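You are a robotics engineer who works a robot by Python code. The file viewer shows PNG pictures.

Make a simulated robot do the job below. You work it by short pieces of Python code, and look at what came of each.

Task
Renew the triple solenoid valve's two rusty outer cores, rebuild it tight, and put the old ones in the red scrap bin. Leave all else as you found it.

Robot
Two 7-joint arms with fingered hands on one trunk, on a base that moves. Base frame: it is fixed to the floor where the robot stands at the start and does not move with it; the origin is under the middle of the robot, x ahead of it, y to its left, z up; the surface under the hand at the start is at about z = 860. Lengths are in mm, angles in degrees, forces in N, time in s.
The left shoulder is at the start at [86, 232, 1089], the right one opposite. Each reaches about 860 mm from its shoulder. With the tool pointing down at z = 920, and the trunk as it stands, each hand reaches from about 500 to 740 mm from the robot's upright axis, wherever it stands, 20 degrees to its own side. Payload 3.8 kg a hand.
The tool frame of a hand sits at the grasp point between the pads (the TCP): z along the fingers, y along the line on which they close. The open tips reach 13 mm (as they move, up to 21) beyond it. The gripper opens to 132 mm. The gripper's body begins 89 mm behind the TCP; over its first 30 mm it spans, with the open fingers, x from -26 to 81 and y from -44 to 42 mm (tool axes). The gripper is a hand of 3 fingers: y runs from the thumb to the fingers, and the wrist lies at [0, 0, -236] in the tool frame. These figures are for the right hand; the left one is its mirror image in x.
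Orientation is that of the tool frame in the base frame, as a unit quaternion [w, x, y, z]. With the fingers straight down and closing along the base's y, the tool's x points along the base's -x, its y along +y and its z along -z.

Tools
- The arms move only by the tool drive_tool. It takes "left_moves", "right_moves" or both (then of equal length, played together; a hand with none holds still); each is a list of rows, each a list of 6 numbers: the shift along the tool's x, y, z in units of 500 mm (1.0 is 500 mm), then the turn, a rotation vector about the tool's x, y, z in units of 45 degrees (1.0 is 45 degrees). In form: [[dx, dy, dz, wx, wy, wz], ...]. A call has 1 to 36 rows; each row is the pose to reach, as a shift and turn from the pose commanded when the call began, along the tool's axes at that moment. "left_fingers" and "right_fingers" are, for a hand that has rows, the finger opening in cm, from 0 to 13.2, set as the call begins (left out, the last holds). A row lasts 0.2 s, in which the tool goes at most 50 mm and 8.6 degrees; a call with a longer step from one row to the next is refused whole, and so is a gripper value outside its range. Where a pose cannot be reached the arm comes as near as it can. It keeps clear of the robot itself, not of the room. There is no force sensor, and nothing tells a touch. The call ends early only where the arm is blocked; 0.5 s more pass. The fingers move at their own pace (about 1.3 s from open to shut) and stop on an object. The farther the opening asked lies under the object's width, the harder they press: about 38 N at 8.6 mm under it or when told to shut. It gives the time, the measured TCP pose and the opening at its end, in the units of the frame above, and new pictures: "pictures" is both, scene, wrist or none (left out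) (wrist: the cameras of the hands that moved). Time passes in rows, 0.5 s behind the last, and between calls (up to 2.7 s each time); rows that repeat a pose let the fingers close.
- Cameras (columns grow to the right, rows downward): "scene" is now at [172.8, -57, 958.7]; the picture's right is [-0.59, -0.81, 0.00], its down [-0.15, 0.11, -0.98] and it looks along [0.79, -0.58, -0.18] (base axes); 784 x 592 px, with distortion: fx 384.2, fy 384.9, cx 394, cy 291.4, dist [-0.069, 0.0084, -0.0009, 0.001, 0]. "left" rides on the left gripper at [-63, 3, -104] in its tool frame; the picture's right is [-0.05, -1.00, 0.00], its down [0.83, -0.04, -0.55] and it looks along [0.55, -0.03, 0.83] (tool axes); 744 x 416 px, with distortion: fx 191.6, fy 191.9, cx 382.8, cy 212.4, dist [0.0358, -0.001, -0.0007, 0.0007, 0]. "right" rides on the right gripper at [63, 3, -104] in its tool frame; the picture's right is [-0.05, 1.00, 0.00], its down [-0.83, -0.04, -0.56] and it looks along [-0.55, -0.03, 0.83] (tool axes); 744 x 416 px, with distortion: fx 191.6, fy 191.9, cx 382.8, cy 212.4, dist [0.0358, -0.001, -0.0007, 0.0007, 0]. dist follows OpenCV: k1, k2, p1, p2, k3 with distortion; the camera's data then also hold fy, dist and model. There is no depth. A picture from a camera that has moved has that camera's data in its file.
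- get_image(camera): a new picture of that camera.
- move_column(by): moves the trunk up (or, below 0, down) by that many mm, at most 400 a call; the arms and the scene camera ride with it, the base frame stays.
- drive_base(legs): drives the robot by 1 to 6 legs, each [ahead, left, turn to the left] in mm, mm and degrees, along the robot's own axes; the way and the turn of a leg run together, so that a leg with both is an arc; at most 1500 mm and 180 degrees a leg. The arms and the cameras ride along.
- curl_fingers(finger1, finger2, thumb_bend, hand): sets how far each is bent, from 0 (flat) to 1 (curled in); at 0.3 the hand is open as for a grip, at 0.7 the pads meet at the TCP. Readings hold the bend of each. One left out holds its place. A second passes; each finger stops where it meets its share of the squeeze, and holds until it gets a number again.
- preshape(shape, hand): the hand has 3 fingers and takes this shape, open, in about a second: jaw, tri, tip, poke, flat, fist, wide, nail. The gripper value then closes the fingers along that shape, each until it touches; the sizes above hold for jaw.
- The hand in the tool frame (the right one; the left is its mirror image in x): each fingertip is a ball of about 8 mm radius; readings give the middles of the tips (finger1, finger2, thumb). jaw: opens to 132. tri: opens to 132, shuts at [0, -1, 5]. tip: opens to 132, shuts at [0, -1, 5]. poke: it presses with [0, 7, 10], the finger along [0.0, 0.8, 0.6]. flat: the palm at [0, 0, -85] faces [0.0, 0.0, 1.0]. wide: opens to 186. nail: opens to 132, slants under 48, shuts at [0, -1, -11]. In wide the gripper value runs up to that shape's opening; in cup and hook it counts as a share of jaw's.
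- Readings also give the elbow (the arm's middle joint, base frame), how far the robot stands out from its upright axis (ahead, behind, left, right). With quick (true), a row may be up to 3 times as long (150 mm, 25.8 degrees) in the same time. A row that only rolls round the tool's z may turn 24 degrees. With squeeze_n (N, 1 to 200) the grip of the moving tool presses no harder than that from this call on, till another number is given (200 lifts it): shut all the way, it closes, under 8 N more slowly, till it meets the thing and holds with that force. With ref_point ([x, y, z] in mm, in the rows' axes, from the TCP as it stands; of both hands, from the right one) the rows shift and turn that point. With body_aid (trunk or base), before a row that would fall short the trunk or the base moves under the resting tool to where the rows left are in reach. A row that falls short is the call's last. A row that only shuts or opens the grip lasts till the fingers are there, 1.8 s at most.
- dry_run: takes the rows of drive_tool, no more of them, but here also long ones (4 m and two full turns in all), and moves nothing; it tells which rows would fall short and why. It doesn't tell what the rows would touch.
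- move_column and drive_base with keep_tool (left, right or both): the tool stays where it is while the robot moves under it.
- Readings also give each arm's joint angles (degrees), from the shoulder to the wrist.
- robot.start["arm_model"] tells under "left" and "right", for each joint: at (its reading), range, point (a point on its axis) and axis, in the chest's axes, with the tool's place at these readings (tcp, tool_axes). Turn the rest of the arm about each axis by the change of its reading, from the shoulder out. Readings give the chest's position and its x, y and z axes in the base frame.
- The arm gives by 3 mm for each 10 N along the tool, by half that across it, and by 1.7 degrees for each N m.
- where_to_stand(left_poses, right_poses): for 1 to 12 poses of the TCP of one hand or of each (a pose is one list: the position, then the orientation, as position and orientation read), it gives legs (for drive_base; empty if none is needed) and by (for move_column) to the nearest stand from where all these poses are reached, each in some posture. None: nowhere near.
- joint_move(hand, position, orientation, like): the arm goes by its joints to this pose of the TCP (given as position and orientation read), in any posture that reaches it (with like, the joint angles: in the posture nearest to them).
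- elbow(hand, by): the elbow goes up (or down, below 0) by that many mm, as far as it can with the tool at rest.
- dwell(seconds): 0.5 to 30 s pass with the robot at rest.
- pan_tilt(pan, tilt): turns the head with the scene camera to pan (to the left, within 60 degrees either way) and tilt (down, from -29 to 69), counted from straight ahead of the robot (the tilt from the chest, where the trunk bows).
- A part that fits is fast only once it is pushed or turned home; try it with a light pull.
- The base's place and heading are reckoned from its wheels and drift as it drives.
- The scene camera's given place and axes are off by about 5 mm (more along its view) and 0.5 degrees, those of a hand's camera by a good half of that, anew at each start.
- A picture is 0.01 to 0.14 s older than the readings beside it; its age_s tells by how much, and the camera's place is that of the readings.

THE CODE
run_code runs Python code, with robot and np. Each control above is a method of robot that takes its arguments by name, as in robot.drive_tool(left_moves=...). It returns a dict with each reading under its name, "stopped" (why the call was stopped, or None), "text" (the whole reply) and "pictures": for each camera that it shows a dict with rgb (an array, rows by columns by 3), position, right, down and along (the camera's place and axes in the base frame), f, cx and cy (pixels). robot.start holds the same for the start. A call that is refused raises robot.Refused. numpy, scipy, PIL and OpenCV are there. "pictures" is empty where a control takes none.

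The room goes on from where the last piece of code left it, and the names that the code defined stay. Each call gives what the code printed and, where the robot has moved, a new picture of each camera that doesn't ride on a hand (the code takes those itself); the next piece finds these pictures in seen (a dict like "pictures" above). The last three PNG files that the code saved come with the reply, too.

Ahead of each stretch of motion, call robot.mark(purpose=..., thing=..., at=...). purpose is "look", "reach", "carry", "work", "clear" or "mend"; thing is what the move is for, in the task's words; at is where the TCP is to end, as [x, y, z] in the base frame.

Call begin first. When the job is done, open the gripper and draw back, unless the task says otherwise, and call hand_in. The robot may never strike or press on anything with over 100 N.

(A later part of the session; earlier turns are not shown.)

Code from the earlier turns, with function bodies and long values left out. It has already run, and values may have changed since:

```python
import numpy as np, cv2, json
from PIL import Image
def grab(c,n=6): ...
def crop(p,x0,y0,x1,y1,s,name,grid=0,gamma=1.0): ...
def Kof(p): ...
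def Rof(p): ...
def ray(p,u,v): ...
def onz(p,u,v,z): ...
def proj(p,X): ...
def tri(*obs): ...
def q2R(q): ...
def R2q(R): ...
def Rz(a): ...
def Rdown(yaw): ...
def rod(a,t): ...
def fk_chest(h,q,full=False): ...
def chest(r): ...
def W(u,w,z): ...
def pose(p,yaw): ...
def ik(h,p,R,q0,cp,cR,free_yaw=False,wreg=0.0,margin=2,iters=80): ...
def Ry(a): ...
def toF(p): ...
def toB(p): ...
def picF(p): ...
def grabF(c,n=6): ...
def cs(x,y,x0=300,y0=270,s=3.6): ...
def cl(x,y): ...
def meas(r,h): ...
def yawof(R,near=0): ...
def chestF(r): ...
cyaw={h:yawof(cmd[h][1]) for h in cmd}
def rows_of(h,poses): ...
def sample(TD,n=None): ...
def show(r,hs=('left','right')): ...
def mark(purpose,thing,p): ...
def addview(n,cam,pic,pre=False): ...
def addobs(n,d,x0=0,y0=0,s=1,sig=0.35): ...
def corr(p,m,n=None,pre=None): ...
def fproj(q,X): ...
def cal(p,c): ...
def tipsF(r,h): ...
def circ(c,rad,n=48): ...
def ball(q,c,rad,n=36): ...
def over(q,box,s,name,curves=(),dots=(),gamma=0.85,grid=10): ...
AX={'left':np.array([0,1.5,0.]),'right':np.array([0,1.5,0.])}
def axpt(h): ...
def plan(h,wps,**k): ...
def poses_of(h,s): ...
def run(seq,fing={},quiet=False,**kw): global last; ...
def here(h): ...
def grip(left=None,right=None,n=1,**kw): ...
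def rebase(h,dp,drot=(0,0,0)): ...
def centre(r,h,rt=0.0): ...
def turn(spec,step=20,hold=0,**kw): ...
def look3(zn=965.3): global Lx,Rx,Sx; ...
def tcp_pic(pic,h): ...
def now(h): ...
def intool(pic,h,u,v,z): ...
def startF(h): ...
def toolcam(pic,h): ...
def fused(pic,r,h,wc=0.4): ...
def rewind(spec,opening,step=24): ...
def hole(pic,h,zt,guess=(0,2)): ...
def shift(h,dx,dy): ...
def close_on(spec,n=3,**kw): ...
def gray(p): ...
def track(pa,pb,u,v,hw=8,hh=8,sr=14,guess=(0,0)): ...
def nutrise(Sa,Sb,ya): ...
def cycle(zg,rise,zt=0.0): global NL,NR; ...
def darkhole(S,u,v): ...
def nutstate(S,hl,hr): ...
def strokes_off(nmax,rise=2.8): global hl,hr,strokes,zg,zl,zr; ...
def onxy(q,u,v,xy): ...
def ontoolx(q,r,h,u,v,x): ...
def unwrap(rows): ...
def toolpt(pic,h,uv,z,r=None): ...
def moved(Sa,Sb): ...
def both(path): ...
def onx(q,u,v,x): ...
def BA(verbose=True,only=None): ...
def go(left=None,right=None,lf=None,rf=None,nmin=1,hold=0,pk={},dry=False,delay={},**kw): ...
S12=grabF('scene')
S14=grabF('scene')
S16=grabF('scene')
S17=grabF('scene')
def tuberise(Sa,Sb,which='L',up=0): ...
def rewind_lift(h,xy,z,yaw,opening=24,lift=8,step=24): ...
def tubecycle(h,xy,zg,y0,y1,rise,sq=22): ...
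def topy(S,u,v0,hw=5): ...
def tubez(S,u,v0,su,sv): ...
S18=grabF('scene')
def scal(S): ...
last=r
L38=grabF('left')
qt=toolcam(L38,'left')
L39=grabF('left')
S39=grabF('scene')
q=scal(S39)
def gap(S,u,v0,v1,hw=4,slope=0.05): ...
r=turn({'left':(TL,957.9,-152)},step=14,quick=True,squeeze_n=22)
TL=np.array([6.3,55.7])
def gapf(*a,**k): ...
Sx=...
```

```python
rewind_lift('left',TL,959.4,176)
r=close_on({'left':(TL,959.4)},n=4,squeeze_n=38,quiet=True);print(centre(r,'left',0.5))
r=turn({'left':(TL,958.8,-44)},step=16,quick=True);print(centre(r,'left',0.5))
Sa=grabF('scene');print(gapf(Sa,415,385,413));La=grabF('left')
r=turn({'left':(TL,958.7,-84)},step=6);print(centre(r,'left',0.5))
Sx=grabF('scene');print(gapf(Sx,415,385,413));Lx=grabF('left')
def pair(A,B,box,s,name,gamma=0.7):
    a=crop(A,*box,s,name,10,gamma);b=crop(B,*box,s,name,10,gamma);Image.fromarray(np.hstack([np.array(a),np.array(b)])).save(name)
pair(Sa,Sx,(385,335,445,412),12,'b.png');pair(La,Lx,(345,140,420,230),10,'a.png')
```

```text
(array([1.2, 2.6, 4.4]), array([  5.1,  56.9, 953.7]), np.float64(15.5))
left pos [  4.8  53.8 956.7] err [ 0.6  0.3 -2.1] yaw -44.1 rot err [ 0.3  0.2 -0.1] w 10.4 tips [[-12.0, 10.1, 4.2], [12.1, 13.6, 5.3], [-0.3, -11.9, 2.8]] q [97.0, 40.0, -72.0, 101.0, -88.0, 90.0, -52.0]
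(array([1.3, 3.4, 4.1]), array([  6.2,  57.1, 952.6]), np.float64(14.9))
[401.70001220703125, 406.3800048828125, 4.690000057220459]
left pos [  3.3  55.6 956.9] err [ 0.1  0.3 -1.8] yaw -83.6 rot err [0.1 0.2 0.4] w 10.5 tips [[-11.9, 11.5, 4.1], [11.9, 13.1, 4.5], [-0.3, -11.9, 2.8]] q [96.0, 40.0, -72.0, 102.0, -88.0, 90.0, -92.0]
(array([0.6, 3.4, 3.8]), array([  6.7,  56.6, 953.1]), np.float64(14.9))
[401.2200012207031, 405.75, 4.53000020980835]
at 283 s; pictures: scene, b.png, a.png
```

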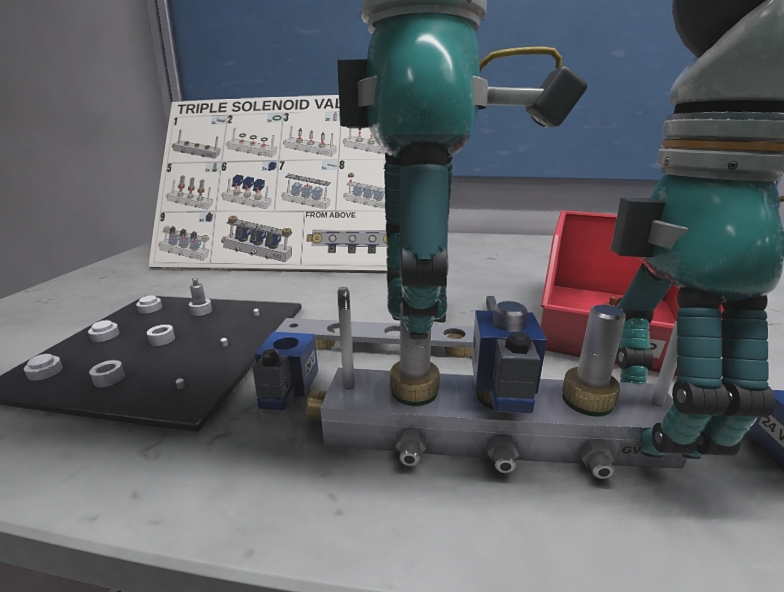

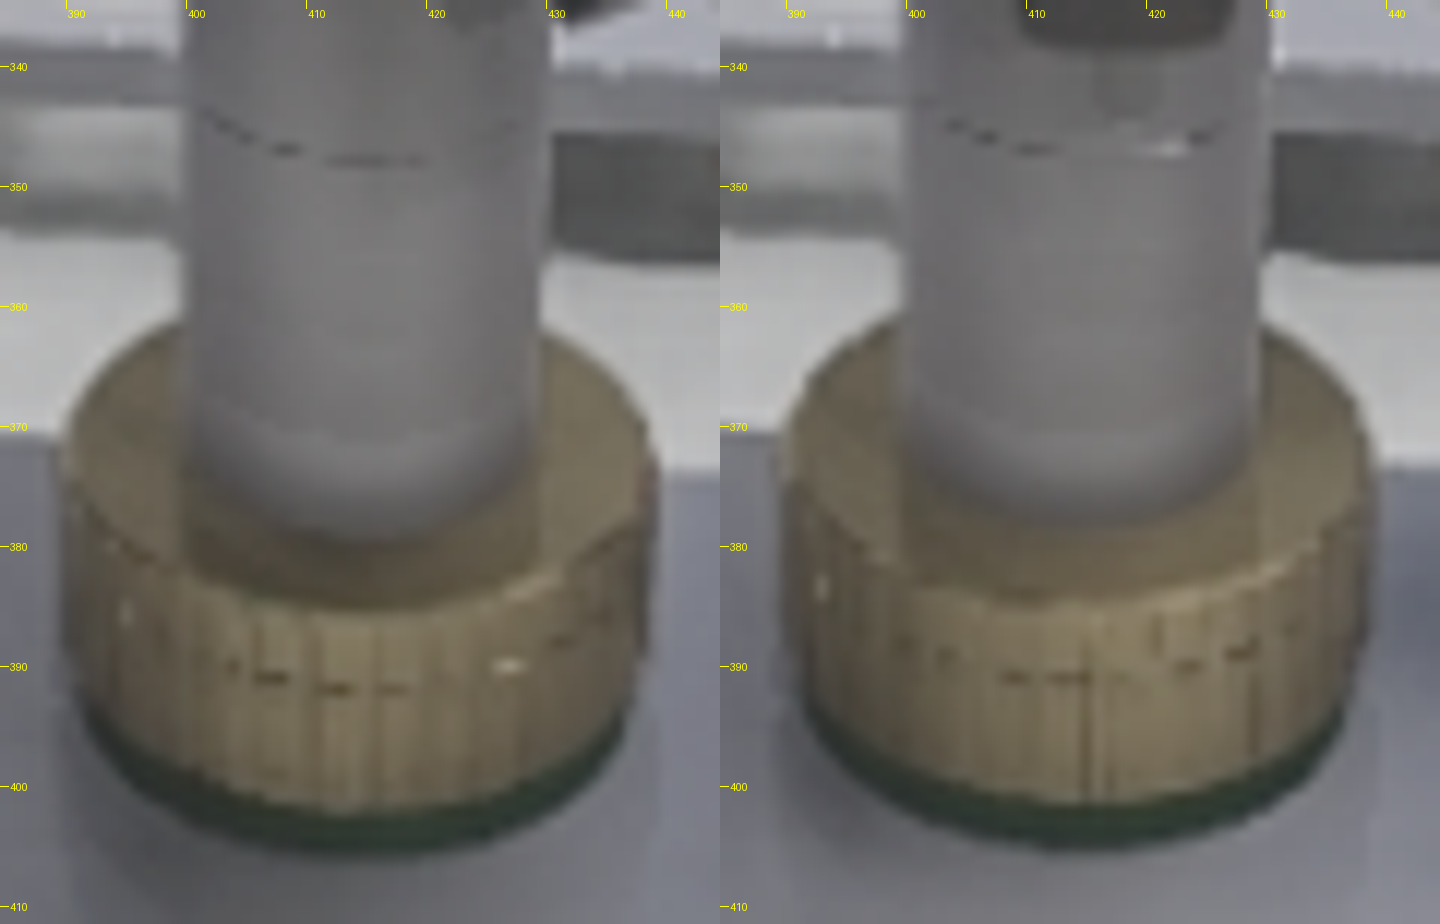

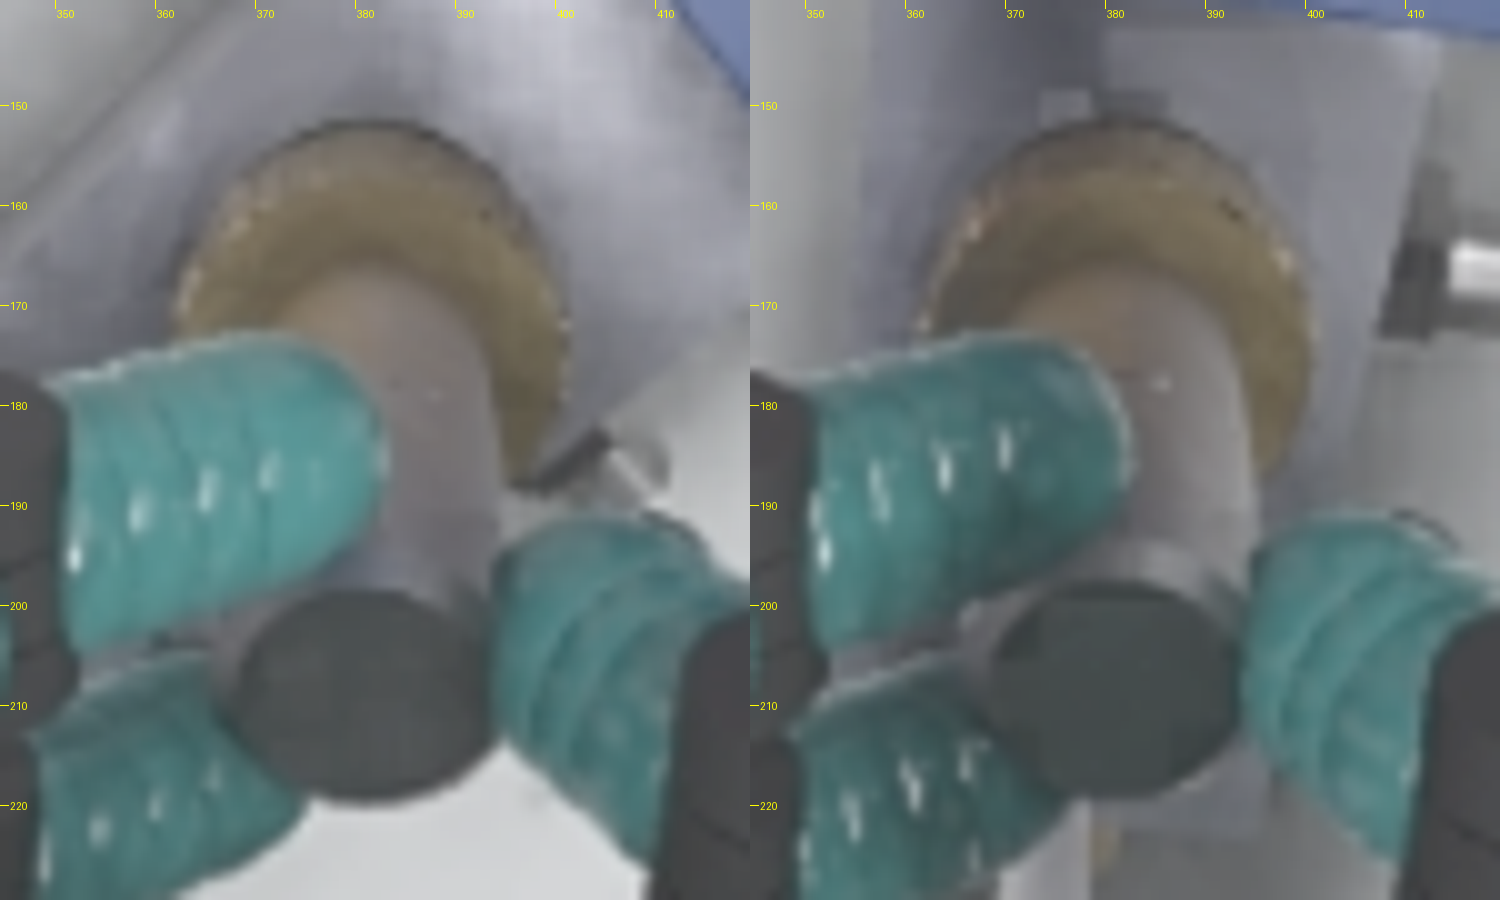

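```python
Sa,La=Sx,Lx
r=turn({'left':(TL,958.7,-119)},step=6);print(centre(r,'left',0.5))
Sx=grabF('scene',10);print(gapf(Sx,415,385,413),moved(Sa,Sx));Lx=grabF('left',10)
print('cam yaw',yawof(tcp_pic(Lx,'left')[1],cyaw['left'])-cyaw['left'],yawof(tcp_pic(La,'left')[1],-84)+84)
pair(Sa,Sx,(385,335,445,412),12,'b.png');pair(La,Lx,(345,140,420,230),10,'a.png')
```

```text
left pos [  3.8  59.9 956.4] err [ 0.2  2.7 -2.3] yaw -118.4 rot err [ 0.2 -0.   0.6] w 10.3 tips [[-11.9, 12.9, 5.2], [12.5, 10.8, 4.9], [-0.3, -11.9, 2.8]] q [96.0, 41.0, -72.0, 102.0, -88.0, 90.0, -127.0]
(array([-0.4,  3.5,  4.3]), array([  6.6,  57.9, 952.1]), np.float64(14.9))
[402.5299987792969, 406.94000244140625, 4.409999847412109] {'peg1': (array([0.4, 1.4]), 0.98), 'port1': (array([0. , 1.4]), 0.97), 'port3': (array([-0.4,  2. ]), 0.99)}
cam yaw 0.43052616740632743 0.3556256839747931
at 285 s; pictures: scene, b.png, a.png
```

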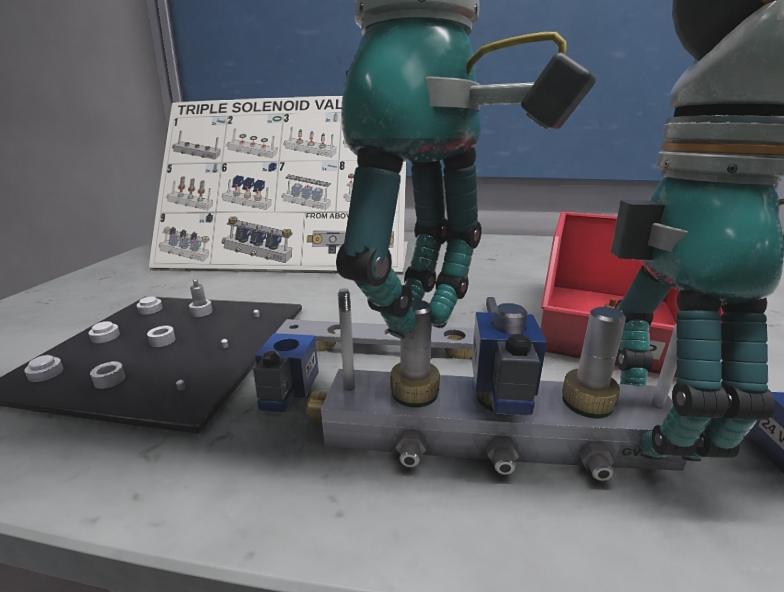

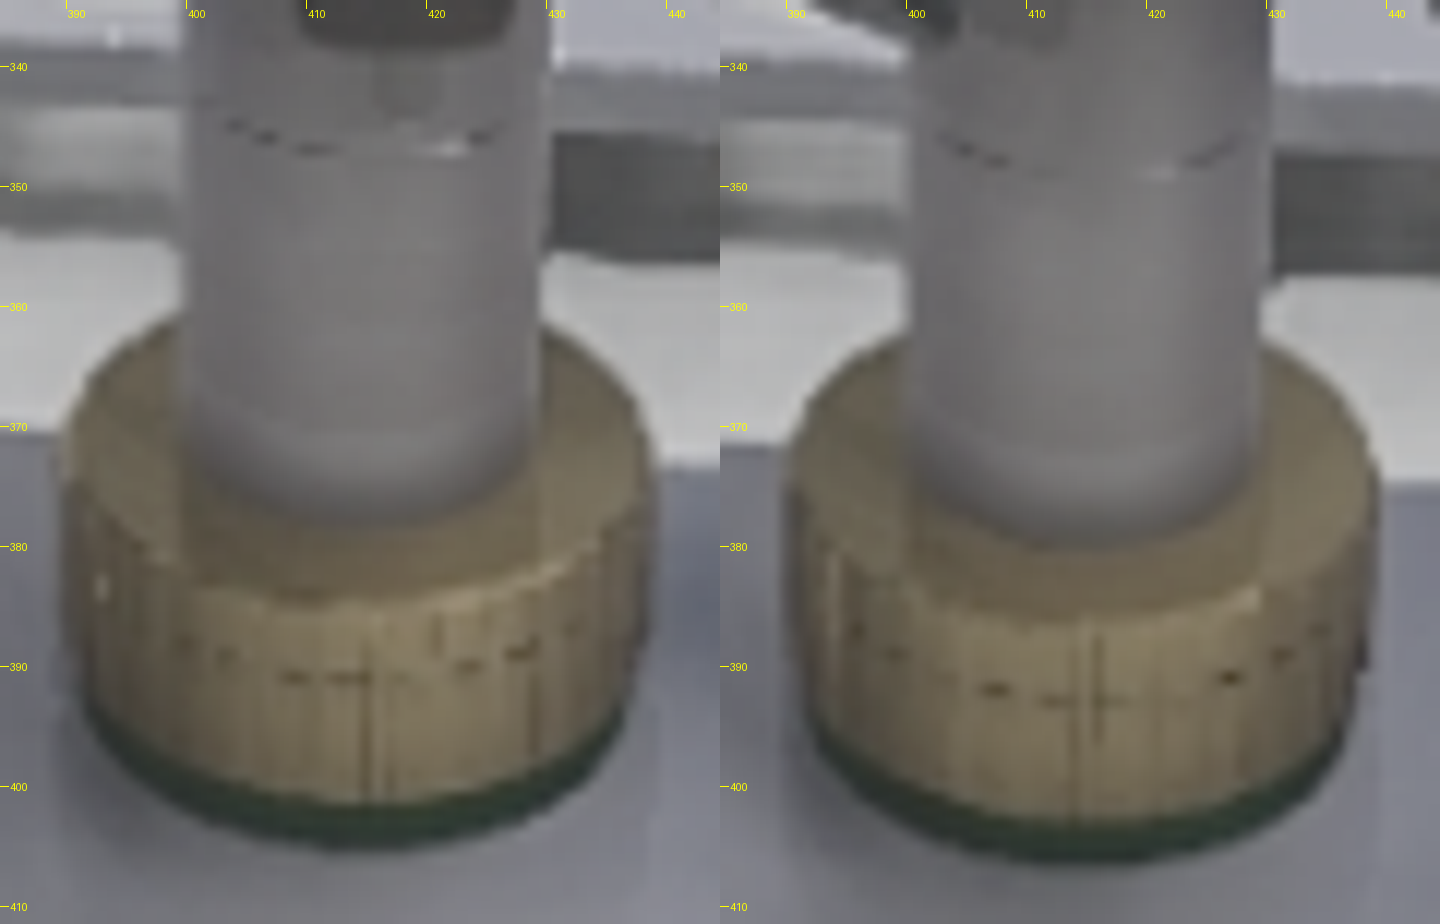

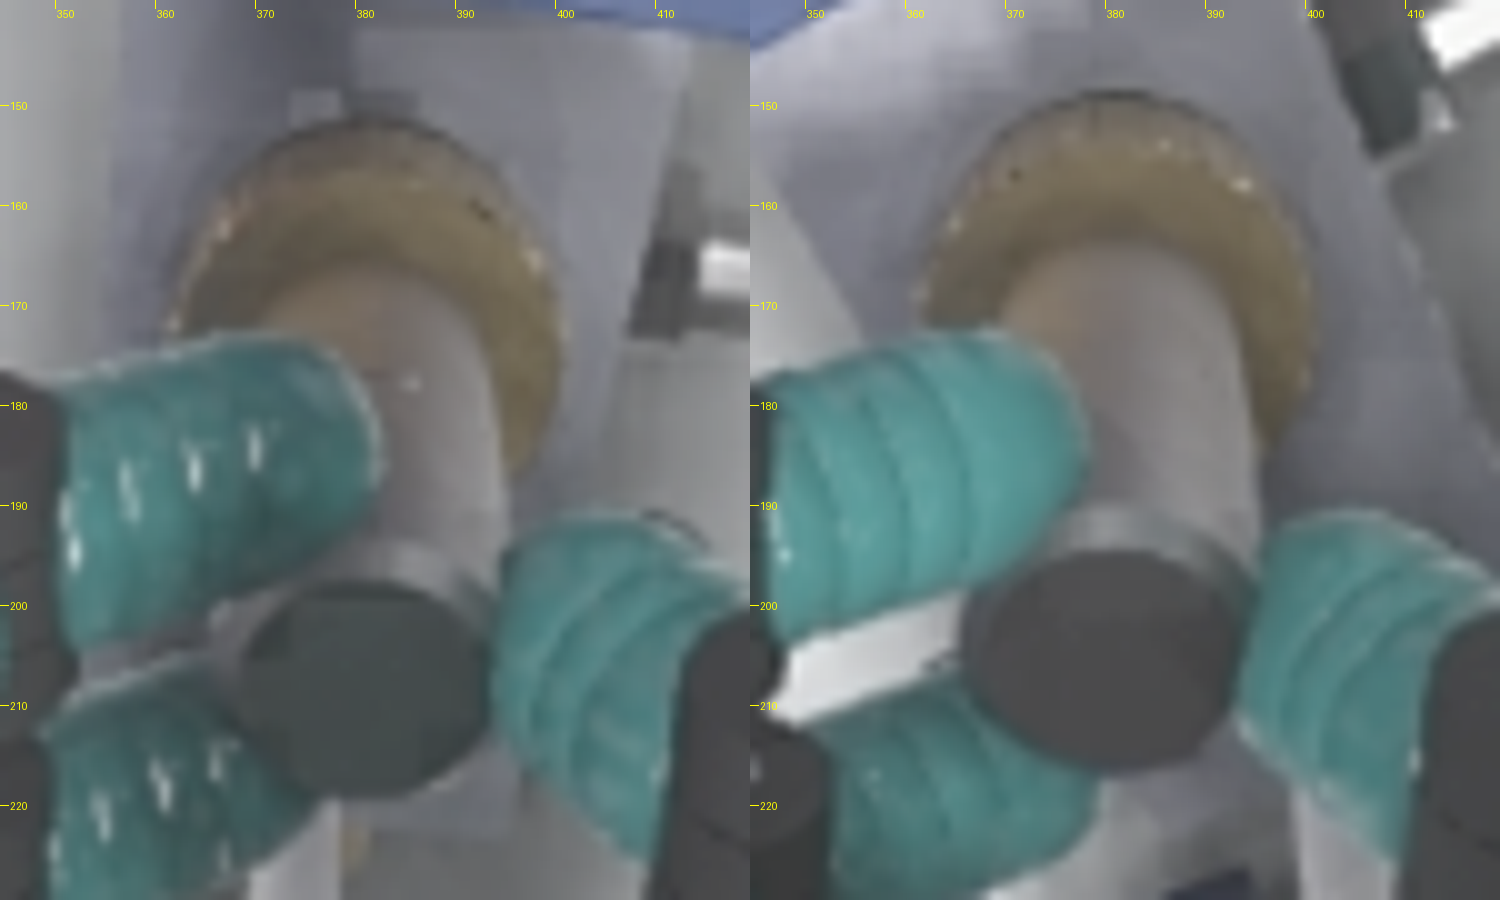

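```python
mark('clear','left tube',[*TL,959])
r=grip(left=28,right=62,quiet=True)
AX['left']=np.zeros(3);AX['right']=np.array([0,2.8,0])
a=here('left');b=here('right');HL=np.array([6.6,98.5]);TR=np.array([6.4,-59.6])
mark('reach','valve body and right tube',[*HL,891])
r=go(left=[(a[0],a[1],985,a[3],12),(6,80,1005,-30),(*HL,1003,90),(*HL,985,90,15)],right=[(b[0],b[1],1003,90,24),(*TR,1005,-2),(*TR,985,-2,15)],pk=dict(wmax=20,acc=12))
R40=grabF('right');r40=last;crop(R40,300,110,480,260,6,'a.png',10)
```

```text
left pos [  3.8  99.3 985.4] err [-2.8  0.8  0.4] yaw 90.1 rot err [ 0.1 -0.1  0.1] w 27.6 tips [[-12.0, 22.3, 5.0], [12.4, 22.8, 5.1], [-0.1, -23.3, 3.9]] q [104.0, 50.0, -79.0, 106.0, -81.0, 85.0, 78.0]
right pos [  5.6 -62.9 984.8] err [-0.7 -0.5 -0.2] yaw -2.2 rot err [ 0.2  0.3 -0.2] w 61.8 tips [[12.1, 38.9, 5.6], [-12.1, 38.9, 4.7], [-0.2, -39.5, 2.9]] q [109.0, 53.0, -87.0, 107.0, -77.0, 79.0, 167.0]
at 290 s; pictures: scene, a.png
```

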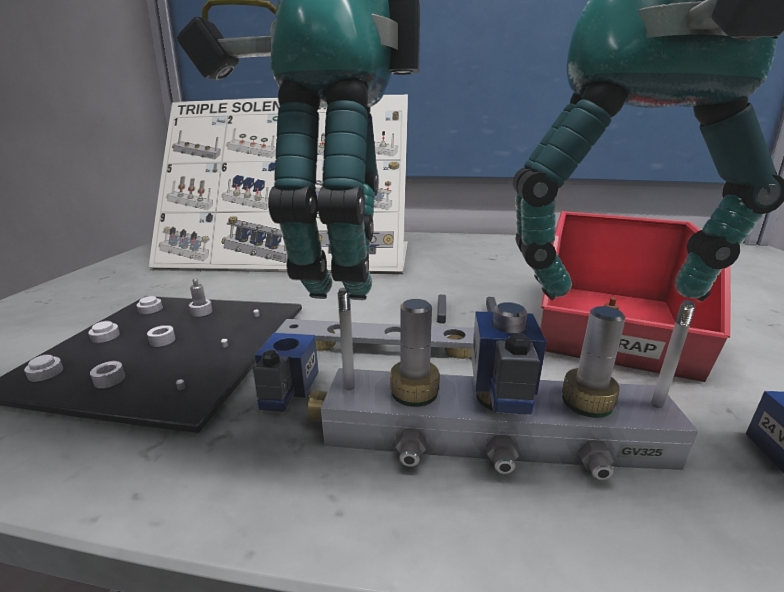

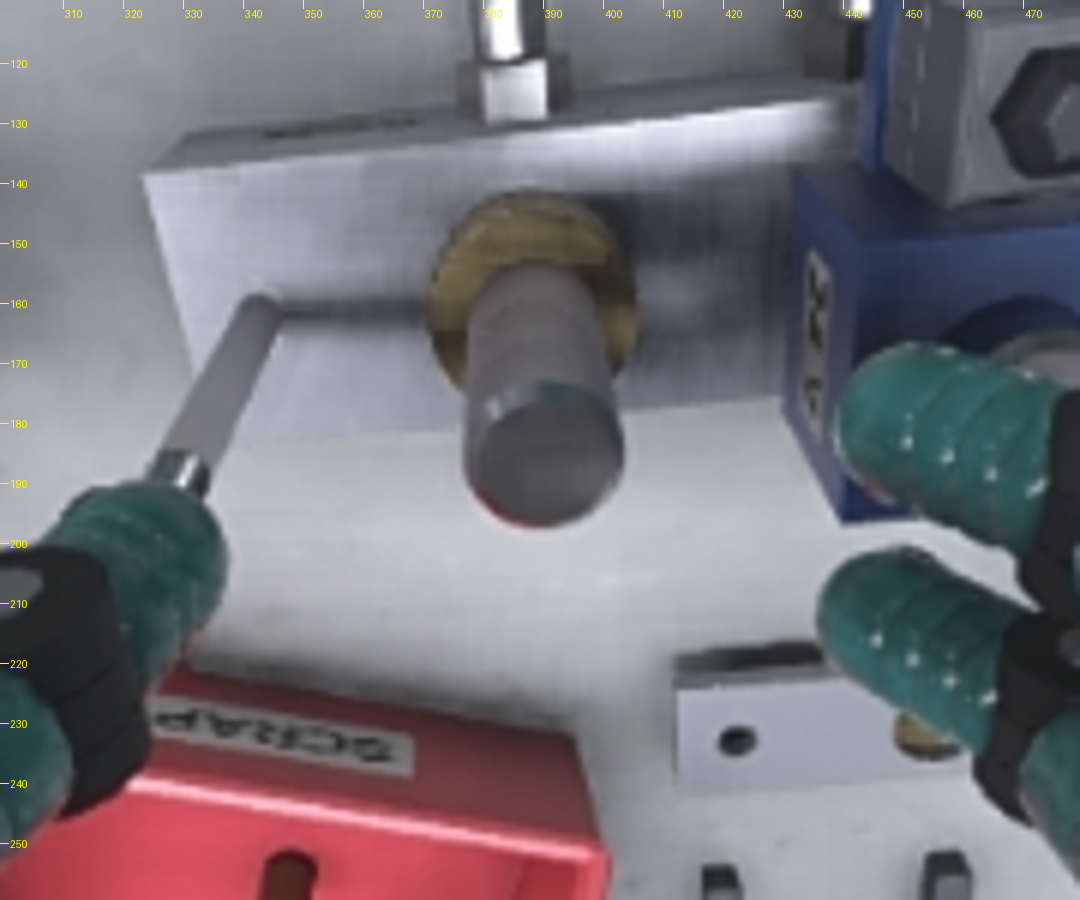

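```python
X,t=toolpt(R40,'right',cs(546,460,300,110,6),959.4,r40);print(X,t)
TR=TR+shift('right',t[0],t[1]-4.3);print(TR);HL=np.array([7.0,98.5])
a=here('right')
sl=sample(plan('left',[(*HL,905,90,22),(*HL,890.8,90,9)],acc=6),10)
sr=np.vstack([a+[0,0,0,1.0],a+[0,0,0,2.0],sample(plan('right',[(*TR,975,3,6),(*TR,959.3,3,6)],acc=6),8)]);sr[2:,3]=3
r=run({'left':sl,'right':sr},{'left':64,'right':24})
r=grip(left=0,n=1,squeeze_n=25)
R41=grabF('right');r41=last;S41=grabF('scene');crop(R41,330,135,450,240,8,'a.png',10)
```

```text
[  7.6 -58.5 959.4] [-1.6  4.4 25.2]
[  8.  -59.6]
left pos [  5.5 100.1 890.1] err [-1.5  1.6 -0.7] yaw 89.9 rot err [-0.   0.2 -0.1] w 63.3 tips [[-11.8, 40.2, 5.0], [11.6, 40.4, 5.5], [0.6, -40.2, 3.7]] q [96.0, 46.0, -85.0, 105.0, -90.0, 77.0, 79.0]
right pos [  8.9 -61.4 957.6] err [ 0.7  1.  -1.7] yaw 3.0 rot err [ 0.2  0.3 -0. ] w 24.1 tips [[11.9, 19.7, 4.8], [-11.2, 20.3, 6.0], [-0.4, -20.6, 4.0]] q [107.0, 52.0, -88.0, 107.0, -80.0, 78.0, 162.0]
left pos [  5.6 100.3 889.8] err [-1.4  1.8 -1. ] yaw 89.9 rot err [-0.   0.2 -0.1] w 43.6 tips [[-12.6, 30.0, 5.6], [11.7, 29.0, 5.4], [0.5, -29.4, 3.7]] q [96.0, 46.0, -85.0, 105.0, -90.0, 77.0, 79.0]
at 294 s; pictures: scene, a.png
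```

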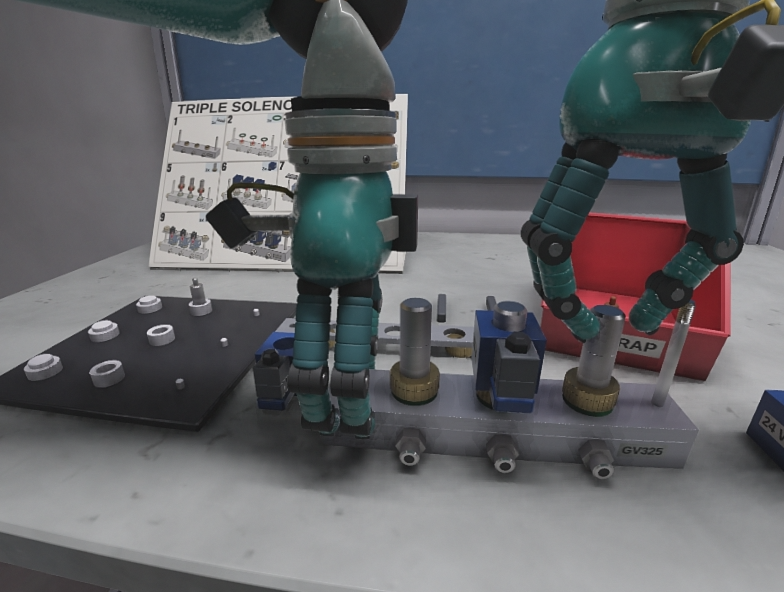

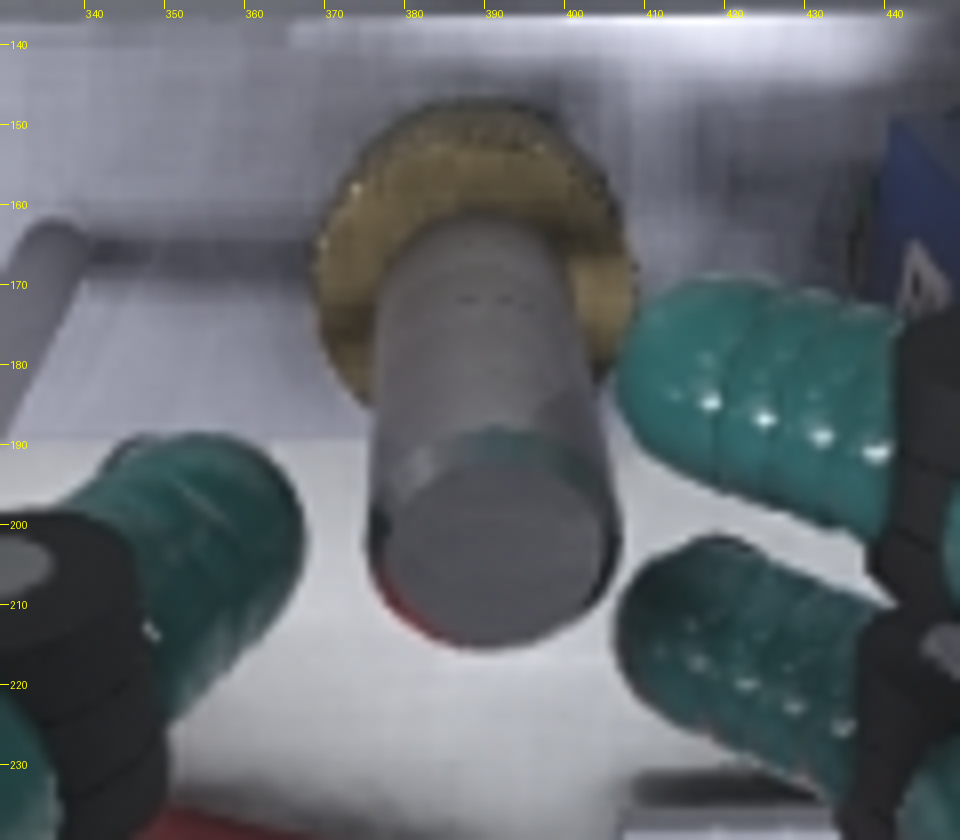

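```python
X,t=toolpt(R41,'right',cs(495,553,330,135,8),959.4,r41);print(X,t)
TR=TR+shift('right',t[0]*0.7,0);print(TR)
r=close_on({'right':(TR,959.8)},n=4,squeeze_n=38);print(centre(r,'right',0.5))
Sa=grabF('scene');print(gapf(Sa,592,395,423))
mark('work','right tube',[*TR,960])
a=here('right');yy=np.cumsum([3,5,7,9,12,16]+[20]*13+[12,4]);print(yy[-1])
seq=np.array([np.r_[TR,959.8+1.6*y/328,3+y] for y in yy])
r=run({'right':seq},quick=True);print(centre(r,'right',0.5))
Sx=grabF('scene');print(gapf(Sx,592,393,423),moved(Sa,Sx));crop(Sx,530,270,710,430,5,'b.png',10,0.8)
```

```text
[  8.4 -57.9 959.4] [-0.3  4.1 -1.5]
[  8.2 -59.6]
right pos [  8.7 -61.1 959.5] err [ 0.3  1.2 -0.3] yaw 3.1 rot err [0.3 0.4 0.1] w 11.4 tips [[12.4, 13.0, 5.1], [-11.1, 11.1, 5.5], [0.1, -12.4, 3.4]] q [106.0, 52.0, -87.0, 107.0, -80.0, 78.0, 162.0]
(array([1.4, 3. , 4.7]), array([  7.1, -58.3, 954.9]), np.float64(14.9))
[410.8500061035156, 415.989990234375, 5.139999866485596]
328
right pos [  6.7 -61.2 960.3] err [-0.1  0.9 -1.1] yaw 331.0 rot err [ 0.2 -0.   0. ] w 10.7 tips [[12.4, 13.0, 5.1], [-11.1, 11.1, 5.5], [0.1, -12.4, 3.4]] q [97.0, 51.0, -75.0, 107.0, -86.0, 87.0, -164.0]
(array([1.4, 3. , 4.7]), array([  6.9, -57.9, 955.6]), np.float64(14.9))
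[411.1300048828125, 417.3999938964844, 6.269999980926514] {'peg1': (array([0.2, 1.2]), 0.98), 'port1': (array([-0.4,  1.4]), 0.96), 'port3': (array([-0.8,  1.4]), 0.97)}
at 300 s; pictures: scene, b.png
```

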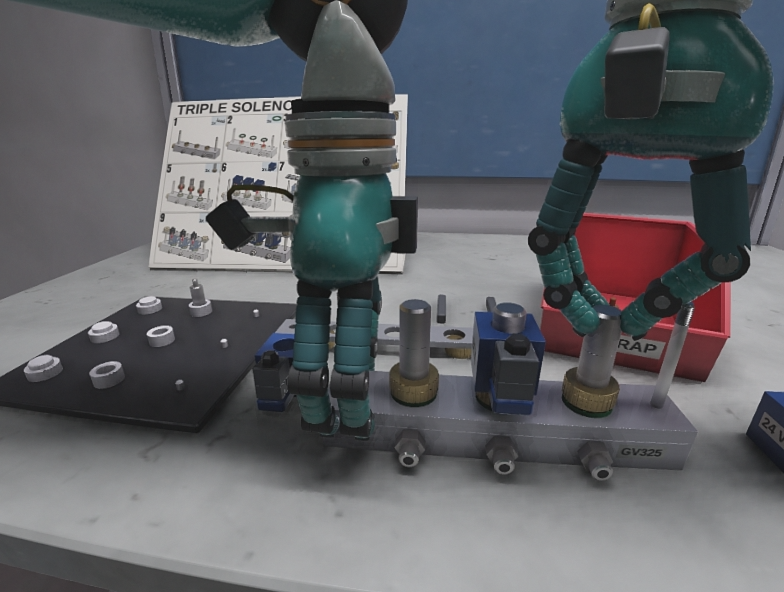

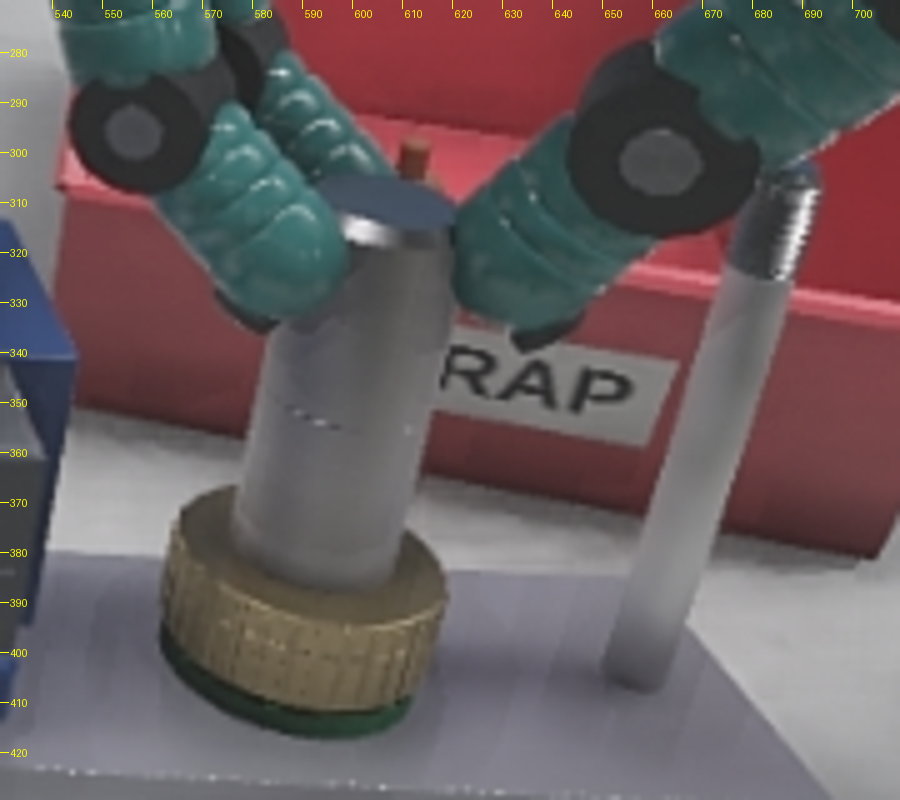

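```python
TR=np.array([7.4,-59.2]);AX['right']=np.array([0.3,2.8,0])
for i in range(3):
    tubecycle('right',TR,959.6+0.4*i,3,331,1.5)
    Sx=grabF('scene',4);print('gap',gapf(Sx,592,390,423))
tubecycle('right',TR,959.8,3,270,3.2)
Sx=grabF('scene');print('gap',gapf(Sx,592,385,423));crop(Sx,530,270,710,430,5,'b.png',10,0.8)
```

```text
right pos [  6.8 -61.9 959.7] err [ 0.5 -0.1 -1.4] yaw 331.0 rot err [ 0.2 -0.3  0. ] w 10.8 tips [[12.7, 13.5, 4.9], [-11.8, 10.6, 4.2], [-0.2, -12.7, 2.8]] q [97.0, 51.0, -76.0, 107.0, -86.0, 86.0, -164.0]
(array([1.5, 3. , 4. ]), array([  6.9, -58.4, 953.7]), np.float64(15.3)) (array([1.5, 3. , 4. ]), array([  7. , -58.5, 955.7]), np.float64(15.3))
gap [409.760009765625, 417.260009765625, 7.510000228881836]
right pos [  6.  -59.8 960.8] err [-0.3  2.  -0.7] yaw 331.3 rot err [ 0.2 -0.1  0.3] w 11.9 tips [[12.1, 12.3, 5.2], [-12.3, 11.9, 5.4], [0.9, -13.0, 2.6]] q [98.0, 51.0, -76.0, 107.0, -85.0, 86.0, -165.0]
(array([0. , 2.7, 4.3]), array([  7.8, -57.7, 956. ]), np.float64(15.5)) (array([0.1, 2.8, 4.4]), array([  7.3, -57.3, 956.4]), np.float64(15.3))
gap [406.82000732421875, 415.8399963378906, 9.020000457763672]
right pos [  7.3 -61.6 960.4] err [ 1.   0.2 -1.5] yaw 330.9 rot err [ 0.1 -0.  -0.1] w 8.8 tips [[11.8, 13.2, 5.4], [-12.1, 13.6, 5.4], [0.2, -12.9, 4.7]] q [99.0, 51.0, -77.0, 107.0, -84.0, 85.0, -164.0]
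(array([-0.3,  3.3,  5.2]), array([  8.6, -58.6, 954.1]), np.float64(15.7)) (array([-0.3,  3.3,  5.2]), array([  9.1, -58.9, 955.2]), np.float64(15.7))
gap [404.75, 415.5199890136719, 10.770000457763672]
right pos [  5.7 -59.5 963.1] err [1.1 0.  0.1] yaw 270.2 rot err [ 0.1 -0.1  0.2] w 11.9 tips [[12.0, 13.3, 3.7], [-12.0, 14.2, 5.0], [0.2, -12.1, 3.5]] q [101.0, 51.0, -80.0, 107.0, -83.0, 83.0, -104.0]
(array([-0.2,  3.8,  3.7]), array([  7.9, -59. , 956.3]), np.float64(15.4)) (array([-0.4,  3.9,  4.1]), array([  9.6, -59.8, 959. ]), np.float64(15.5))
gap [413.5799865722656, 417.5400085449219, 3.9600000381469727]
at 342 s; pictures: scene, b.png
```

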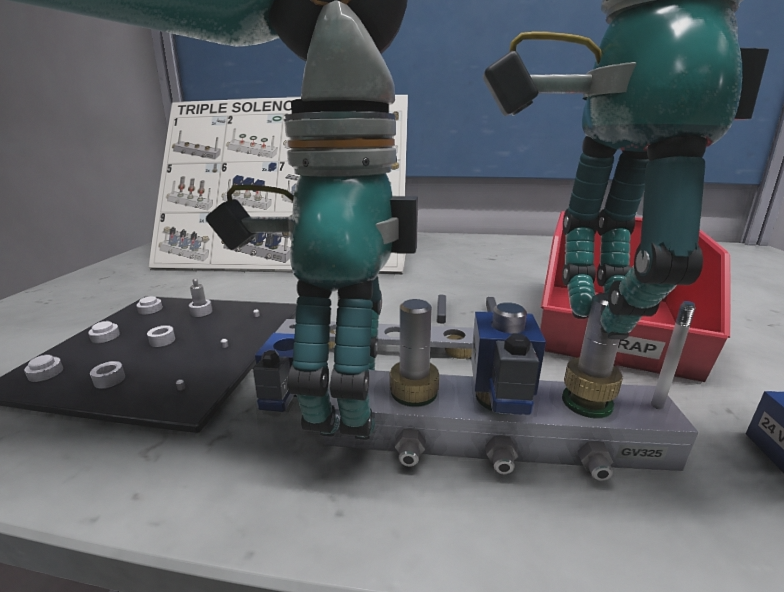

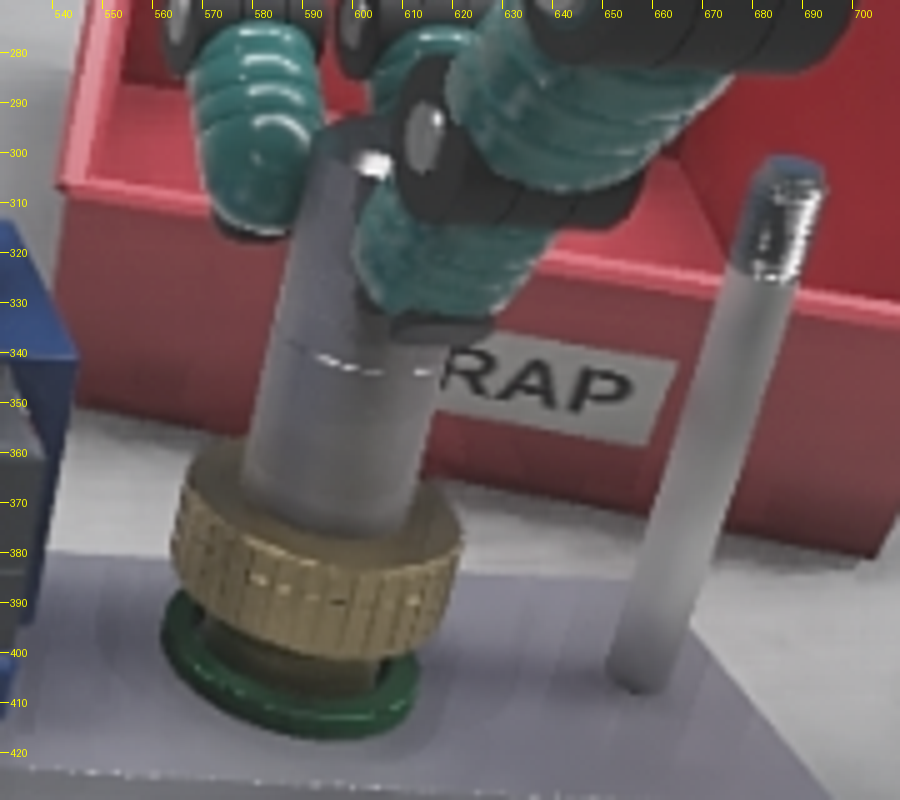

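```python
PTR=np.array([-12.,-290.]);a=here('right');Sa=Sx
mark('carry','right tube',[*PTR,920])
r=go(right=[(a[0]-0.5,a[1]+0.3,985,270,5),(a[0]-0.5,a[1]+0.3,1020,270,7),(a[0],a[1],1042,270,15),(*PTR,1036,270,30),(*PTR,932,270,26),(*PTR,920.0,270,4)],pk=dict(acc=8,blend=20))
S42=grabF('scene');R42=grabF('right');r42=last;print(moved(Sa,S42))
q=scal(S42);crop(S42,550,320,640,425,9,'b.png',10,0.7);crop(R42,330,135,450,240,8,'a.png',10)
```

```text
right pos [ -14.5 -289.2  921.2] err [0.3 1.1 1.2] yaw 270.0 rot err [-0.2 -0.1  0. ] w 11.9 tips [[12.8, 12.1, 4.6], [-12.2, 13.7, 3.9], [0.2, -12.1, 3.5]] q [86.0, 85.0, -80.0, 116.0, -86.0, 76.0, -131.0]
{'peg1': (array([0.2, 0. ]), 0.99), 'port1': (array([0., 0.]), 0.98), 'port3': (array([0., 0.]), 0.91)}
at 347 s; pictures: scene, b.png, a.png
```

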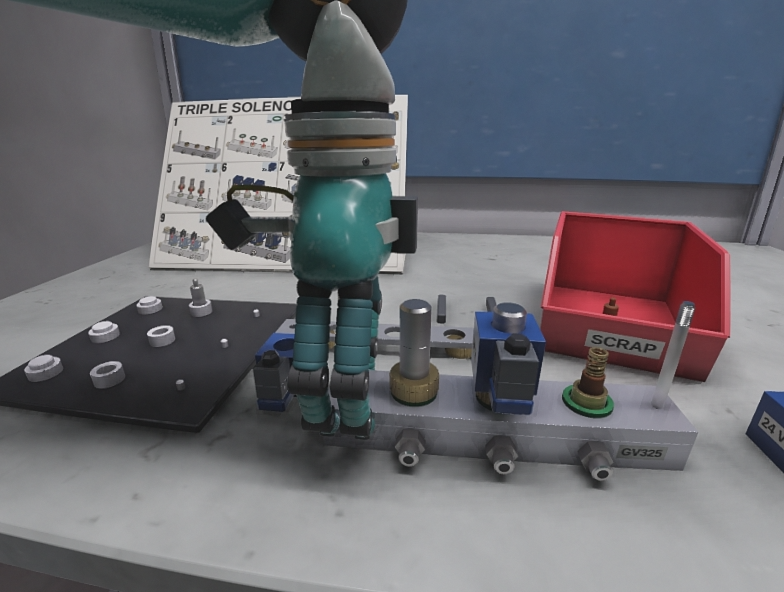

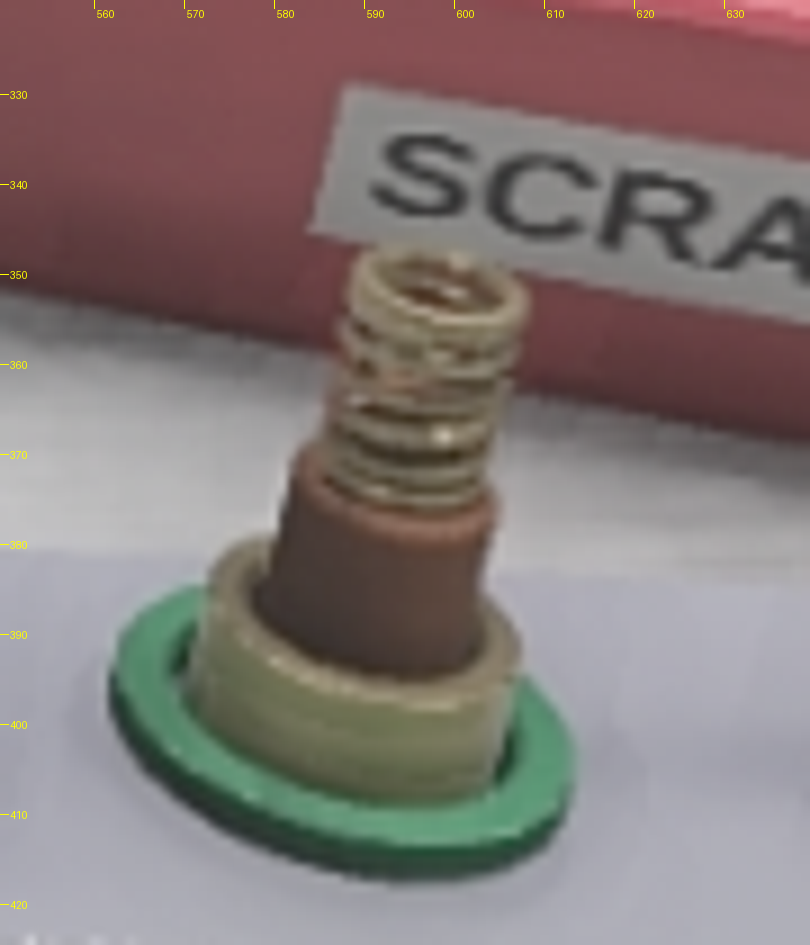

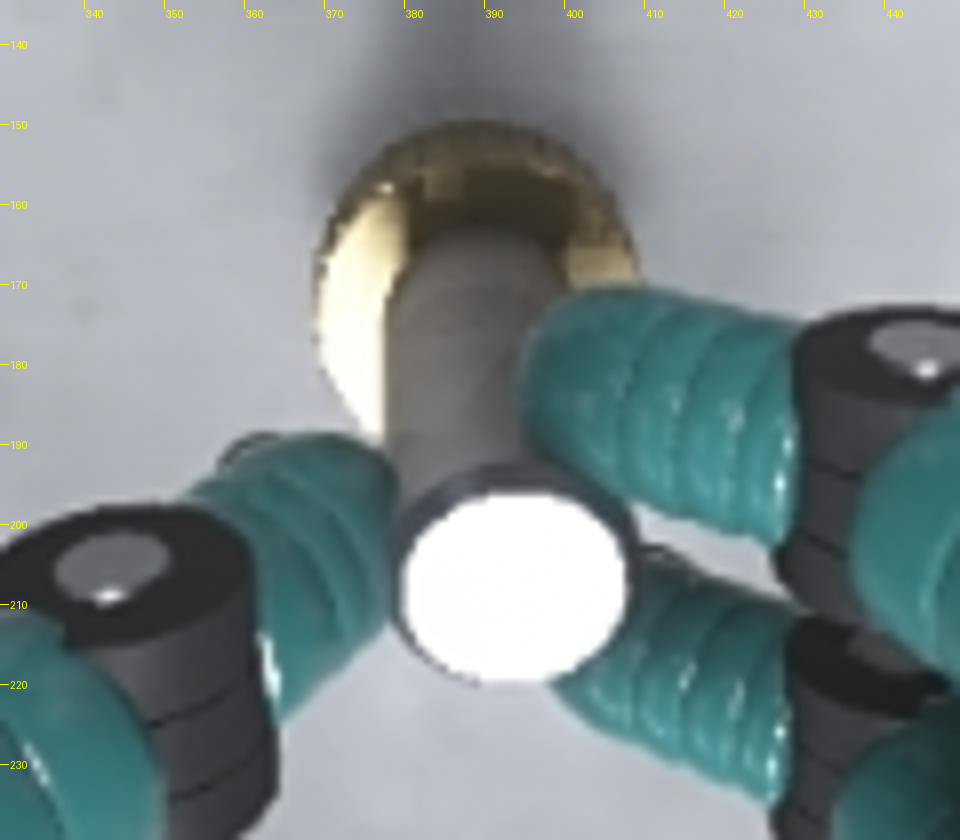

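```python
q=scal(S42);sp=onz(q,*cs(439,288,550,320,9),931.6);print(sp,onz(q,*cs(365,628,550,320,9),903.3),onz(scal(S18),*cs(321,384,380,300,9),931.6),onz(scal(S18),*cs(315,718,380,300,9),903.3))
mark('clear','right tube',[*PTR,920])
r=grip(left=56,right=28,quiet=True)
R43=grabF('right');r43=last;crop(R43,330,135,450,240,8,'b.png',10)
AX['left']=np.array([0,3.3,0]);AX['right']=np.array([0,3.5,0]);a=here('left');b=here('right')
SR=sp[:2]+[1.4,-1.0]
mark('reach','right spring',[*SR,985])
r=go(left=[(a[0],a[1],1005,90,24),(*SR,1005,75,32),(*SR,985,75,15)],right=[(b[0],b[1],960,270,14),(b[0],b[1]+10,1005,240),(0,-250,1010,75)],pk=dict(wmax=20,acc=12))
L44=grabF('left');r44=last;crop(L44,330,125,440,215,9,'a.png',10)
```

```text
[  7.4 -59.1 931.6] [  6.9 -59.3 903.3] [  5.6  56.6 931.6] [  4.9  56.5 903.3]
left pos [ 12.2 -61.3 984.1] err [ 0.2 -0.3 -0.9] yaw 75.1 rot err [0.3 0.  0.1] w 55.8 tips [[-12.0, 36.2, 5.4], [12.7, 35.9, 3.6], [0.1, -37.2, 4.4]] q [110.0, 22.0, -78.0, 81.0, -81.0, 87.0, 66.0]
right pos [   5.3 -250.4 1010.1] err [1.9 0.5 0.1] yaw 74.9 rot err [ 0.1 -0.2 -0.1] w 29.7 tips [[12.1, 22.1, 4.4], [-11.4, 22.2, 5.1], [-0.1, -23.5, 4.1]] q [104.0, 82.0, -85.0, 113.0, -76.0, 83.0, 66.0]
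at 352 s; pictures: scene, b.png, a.png
```

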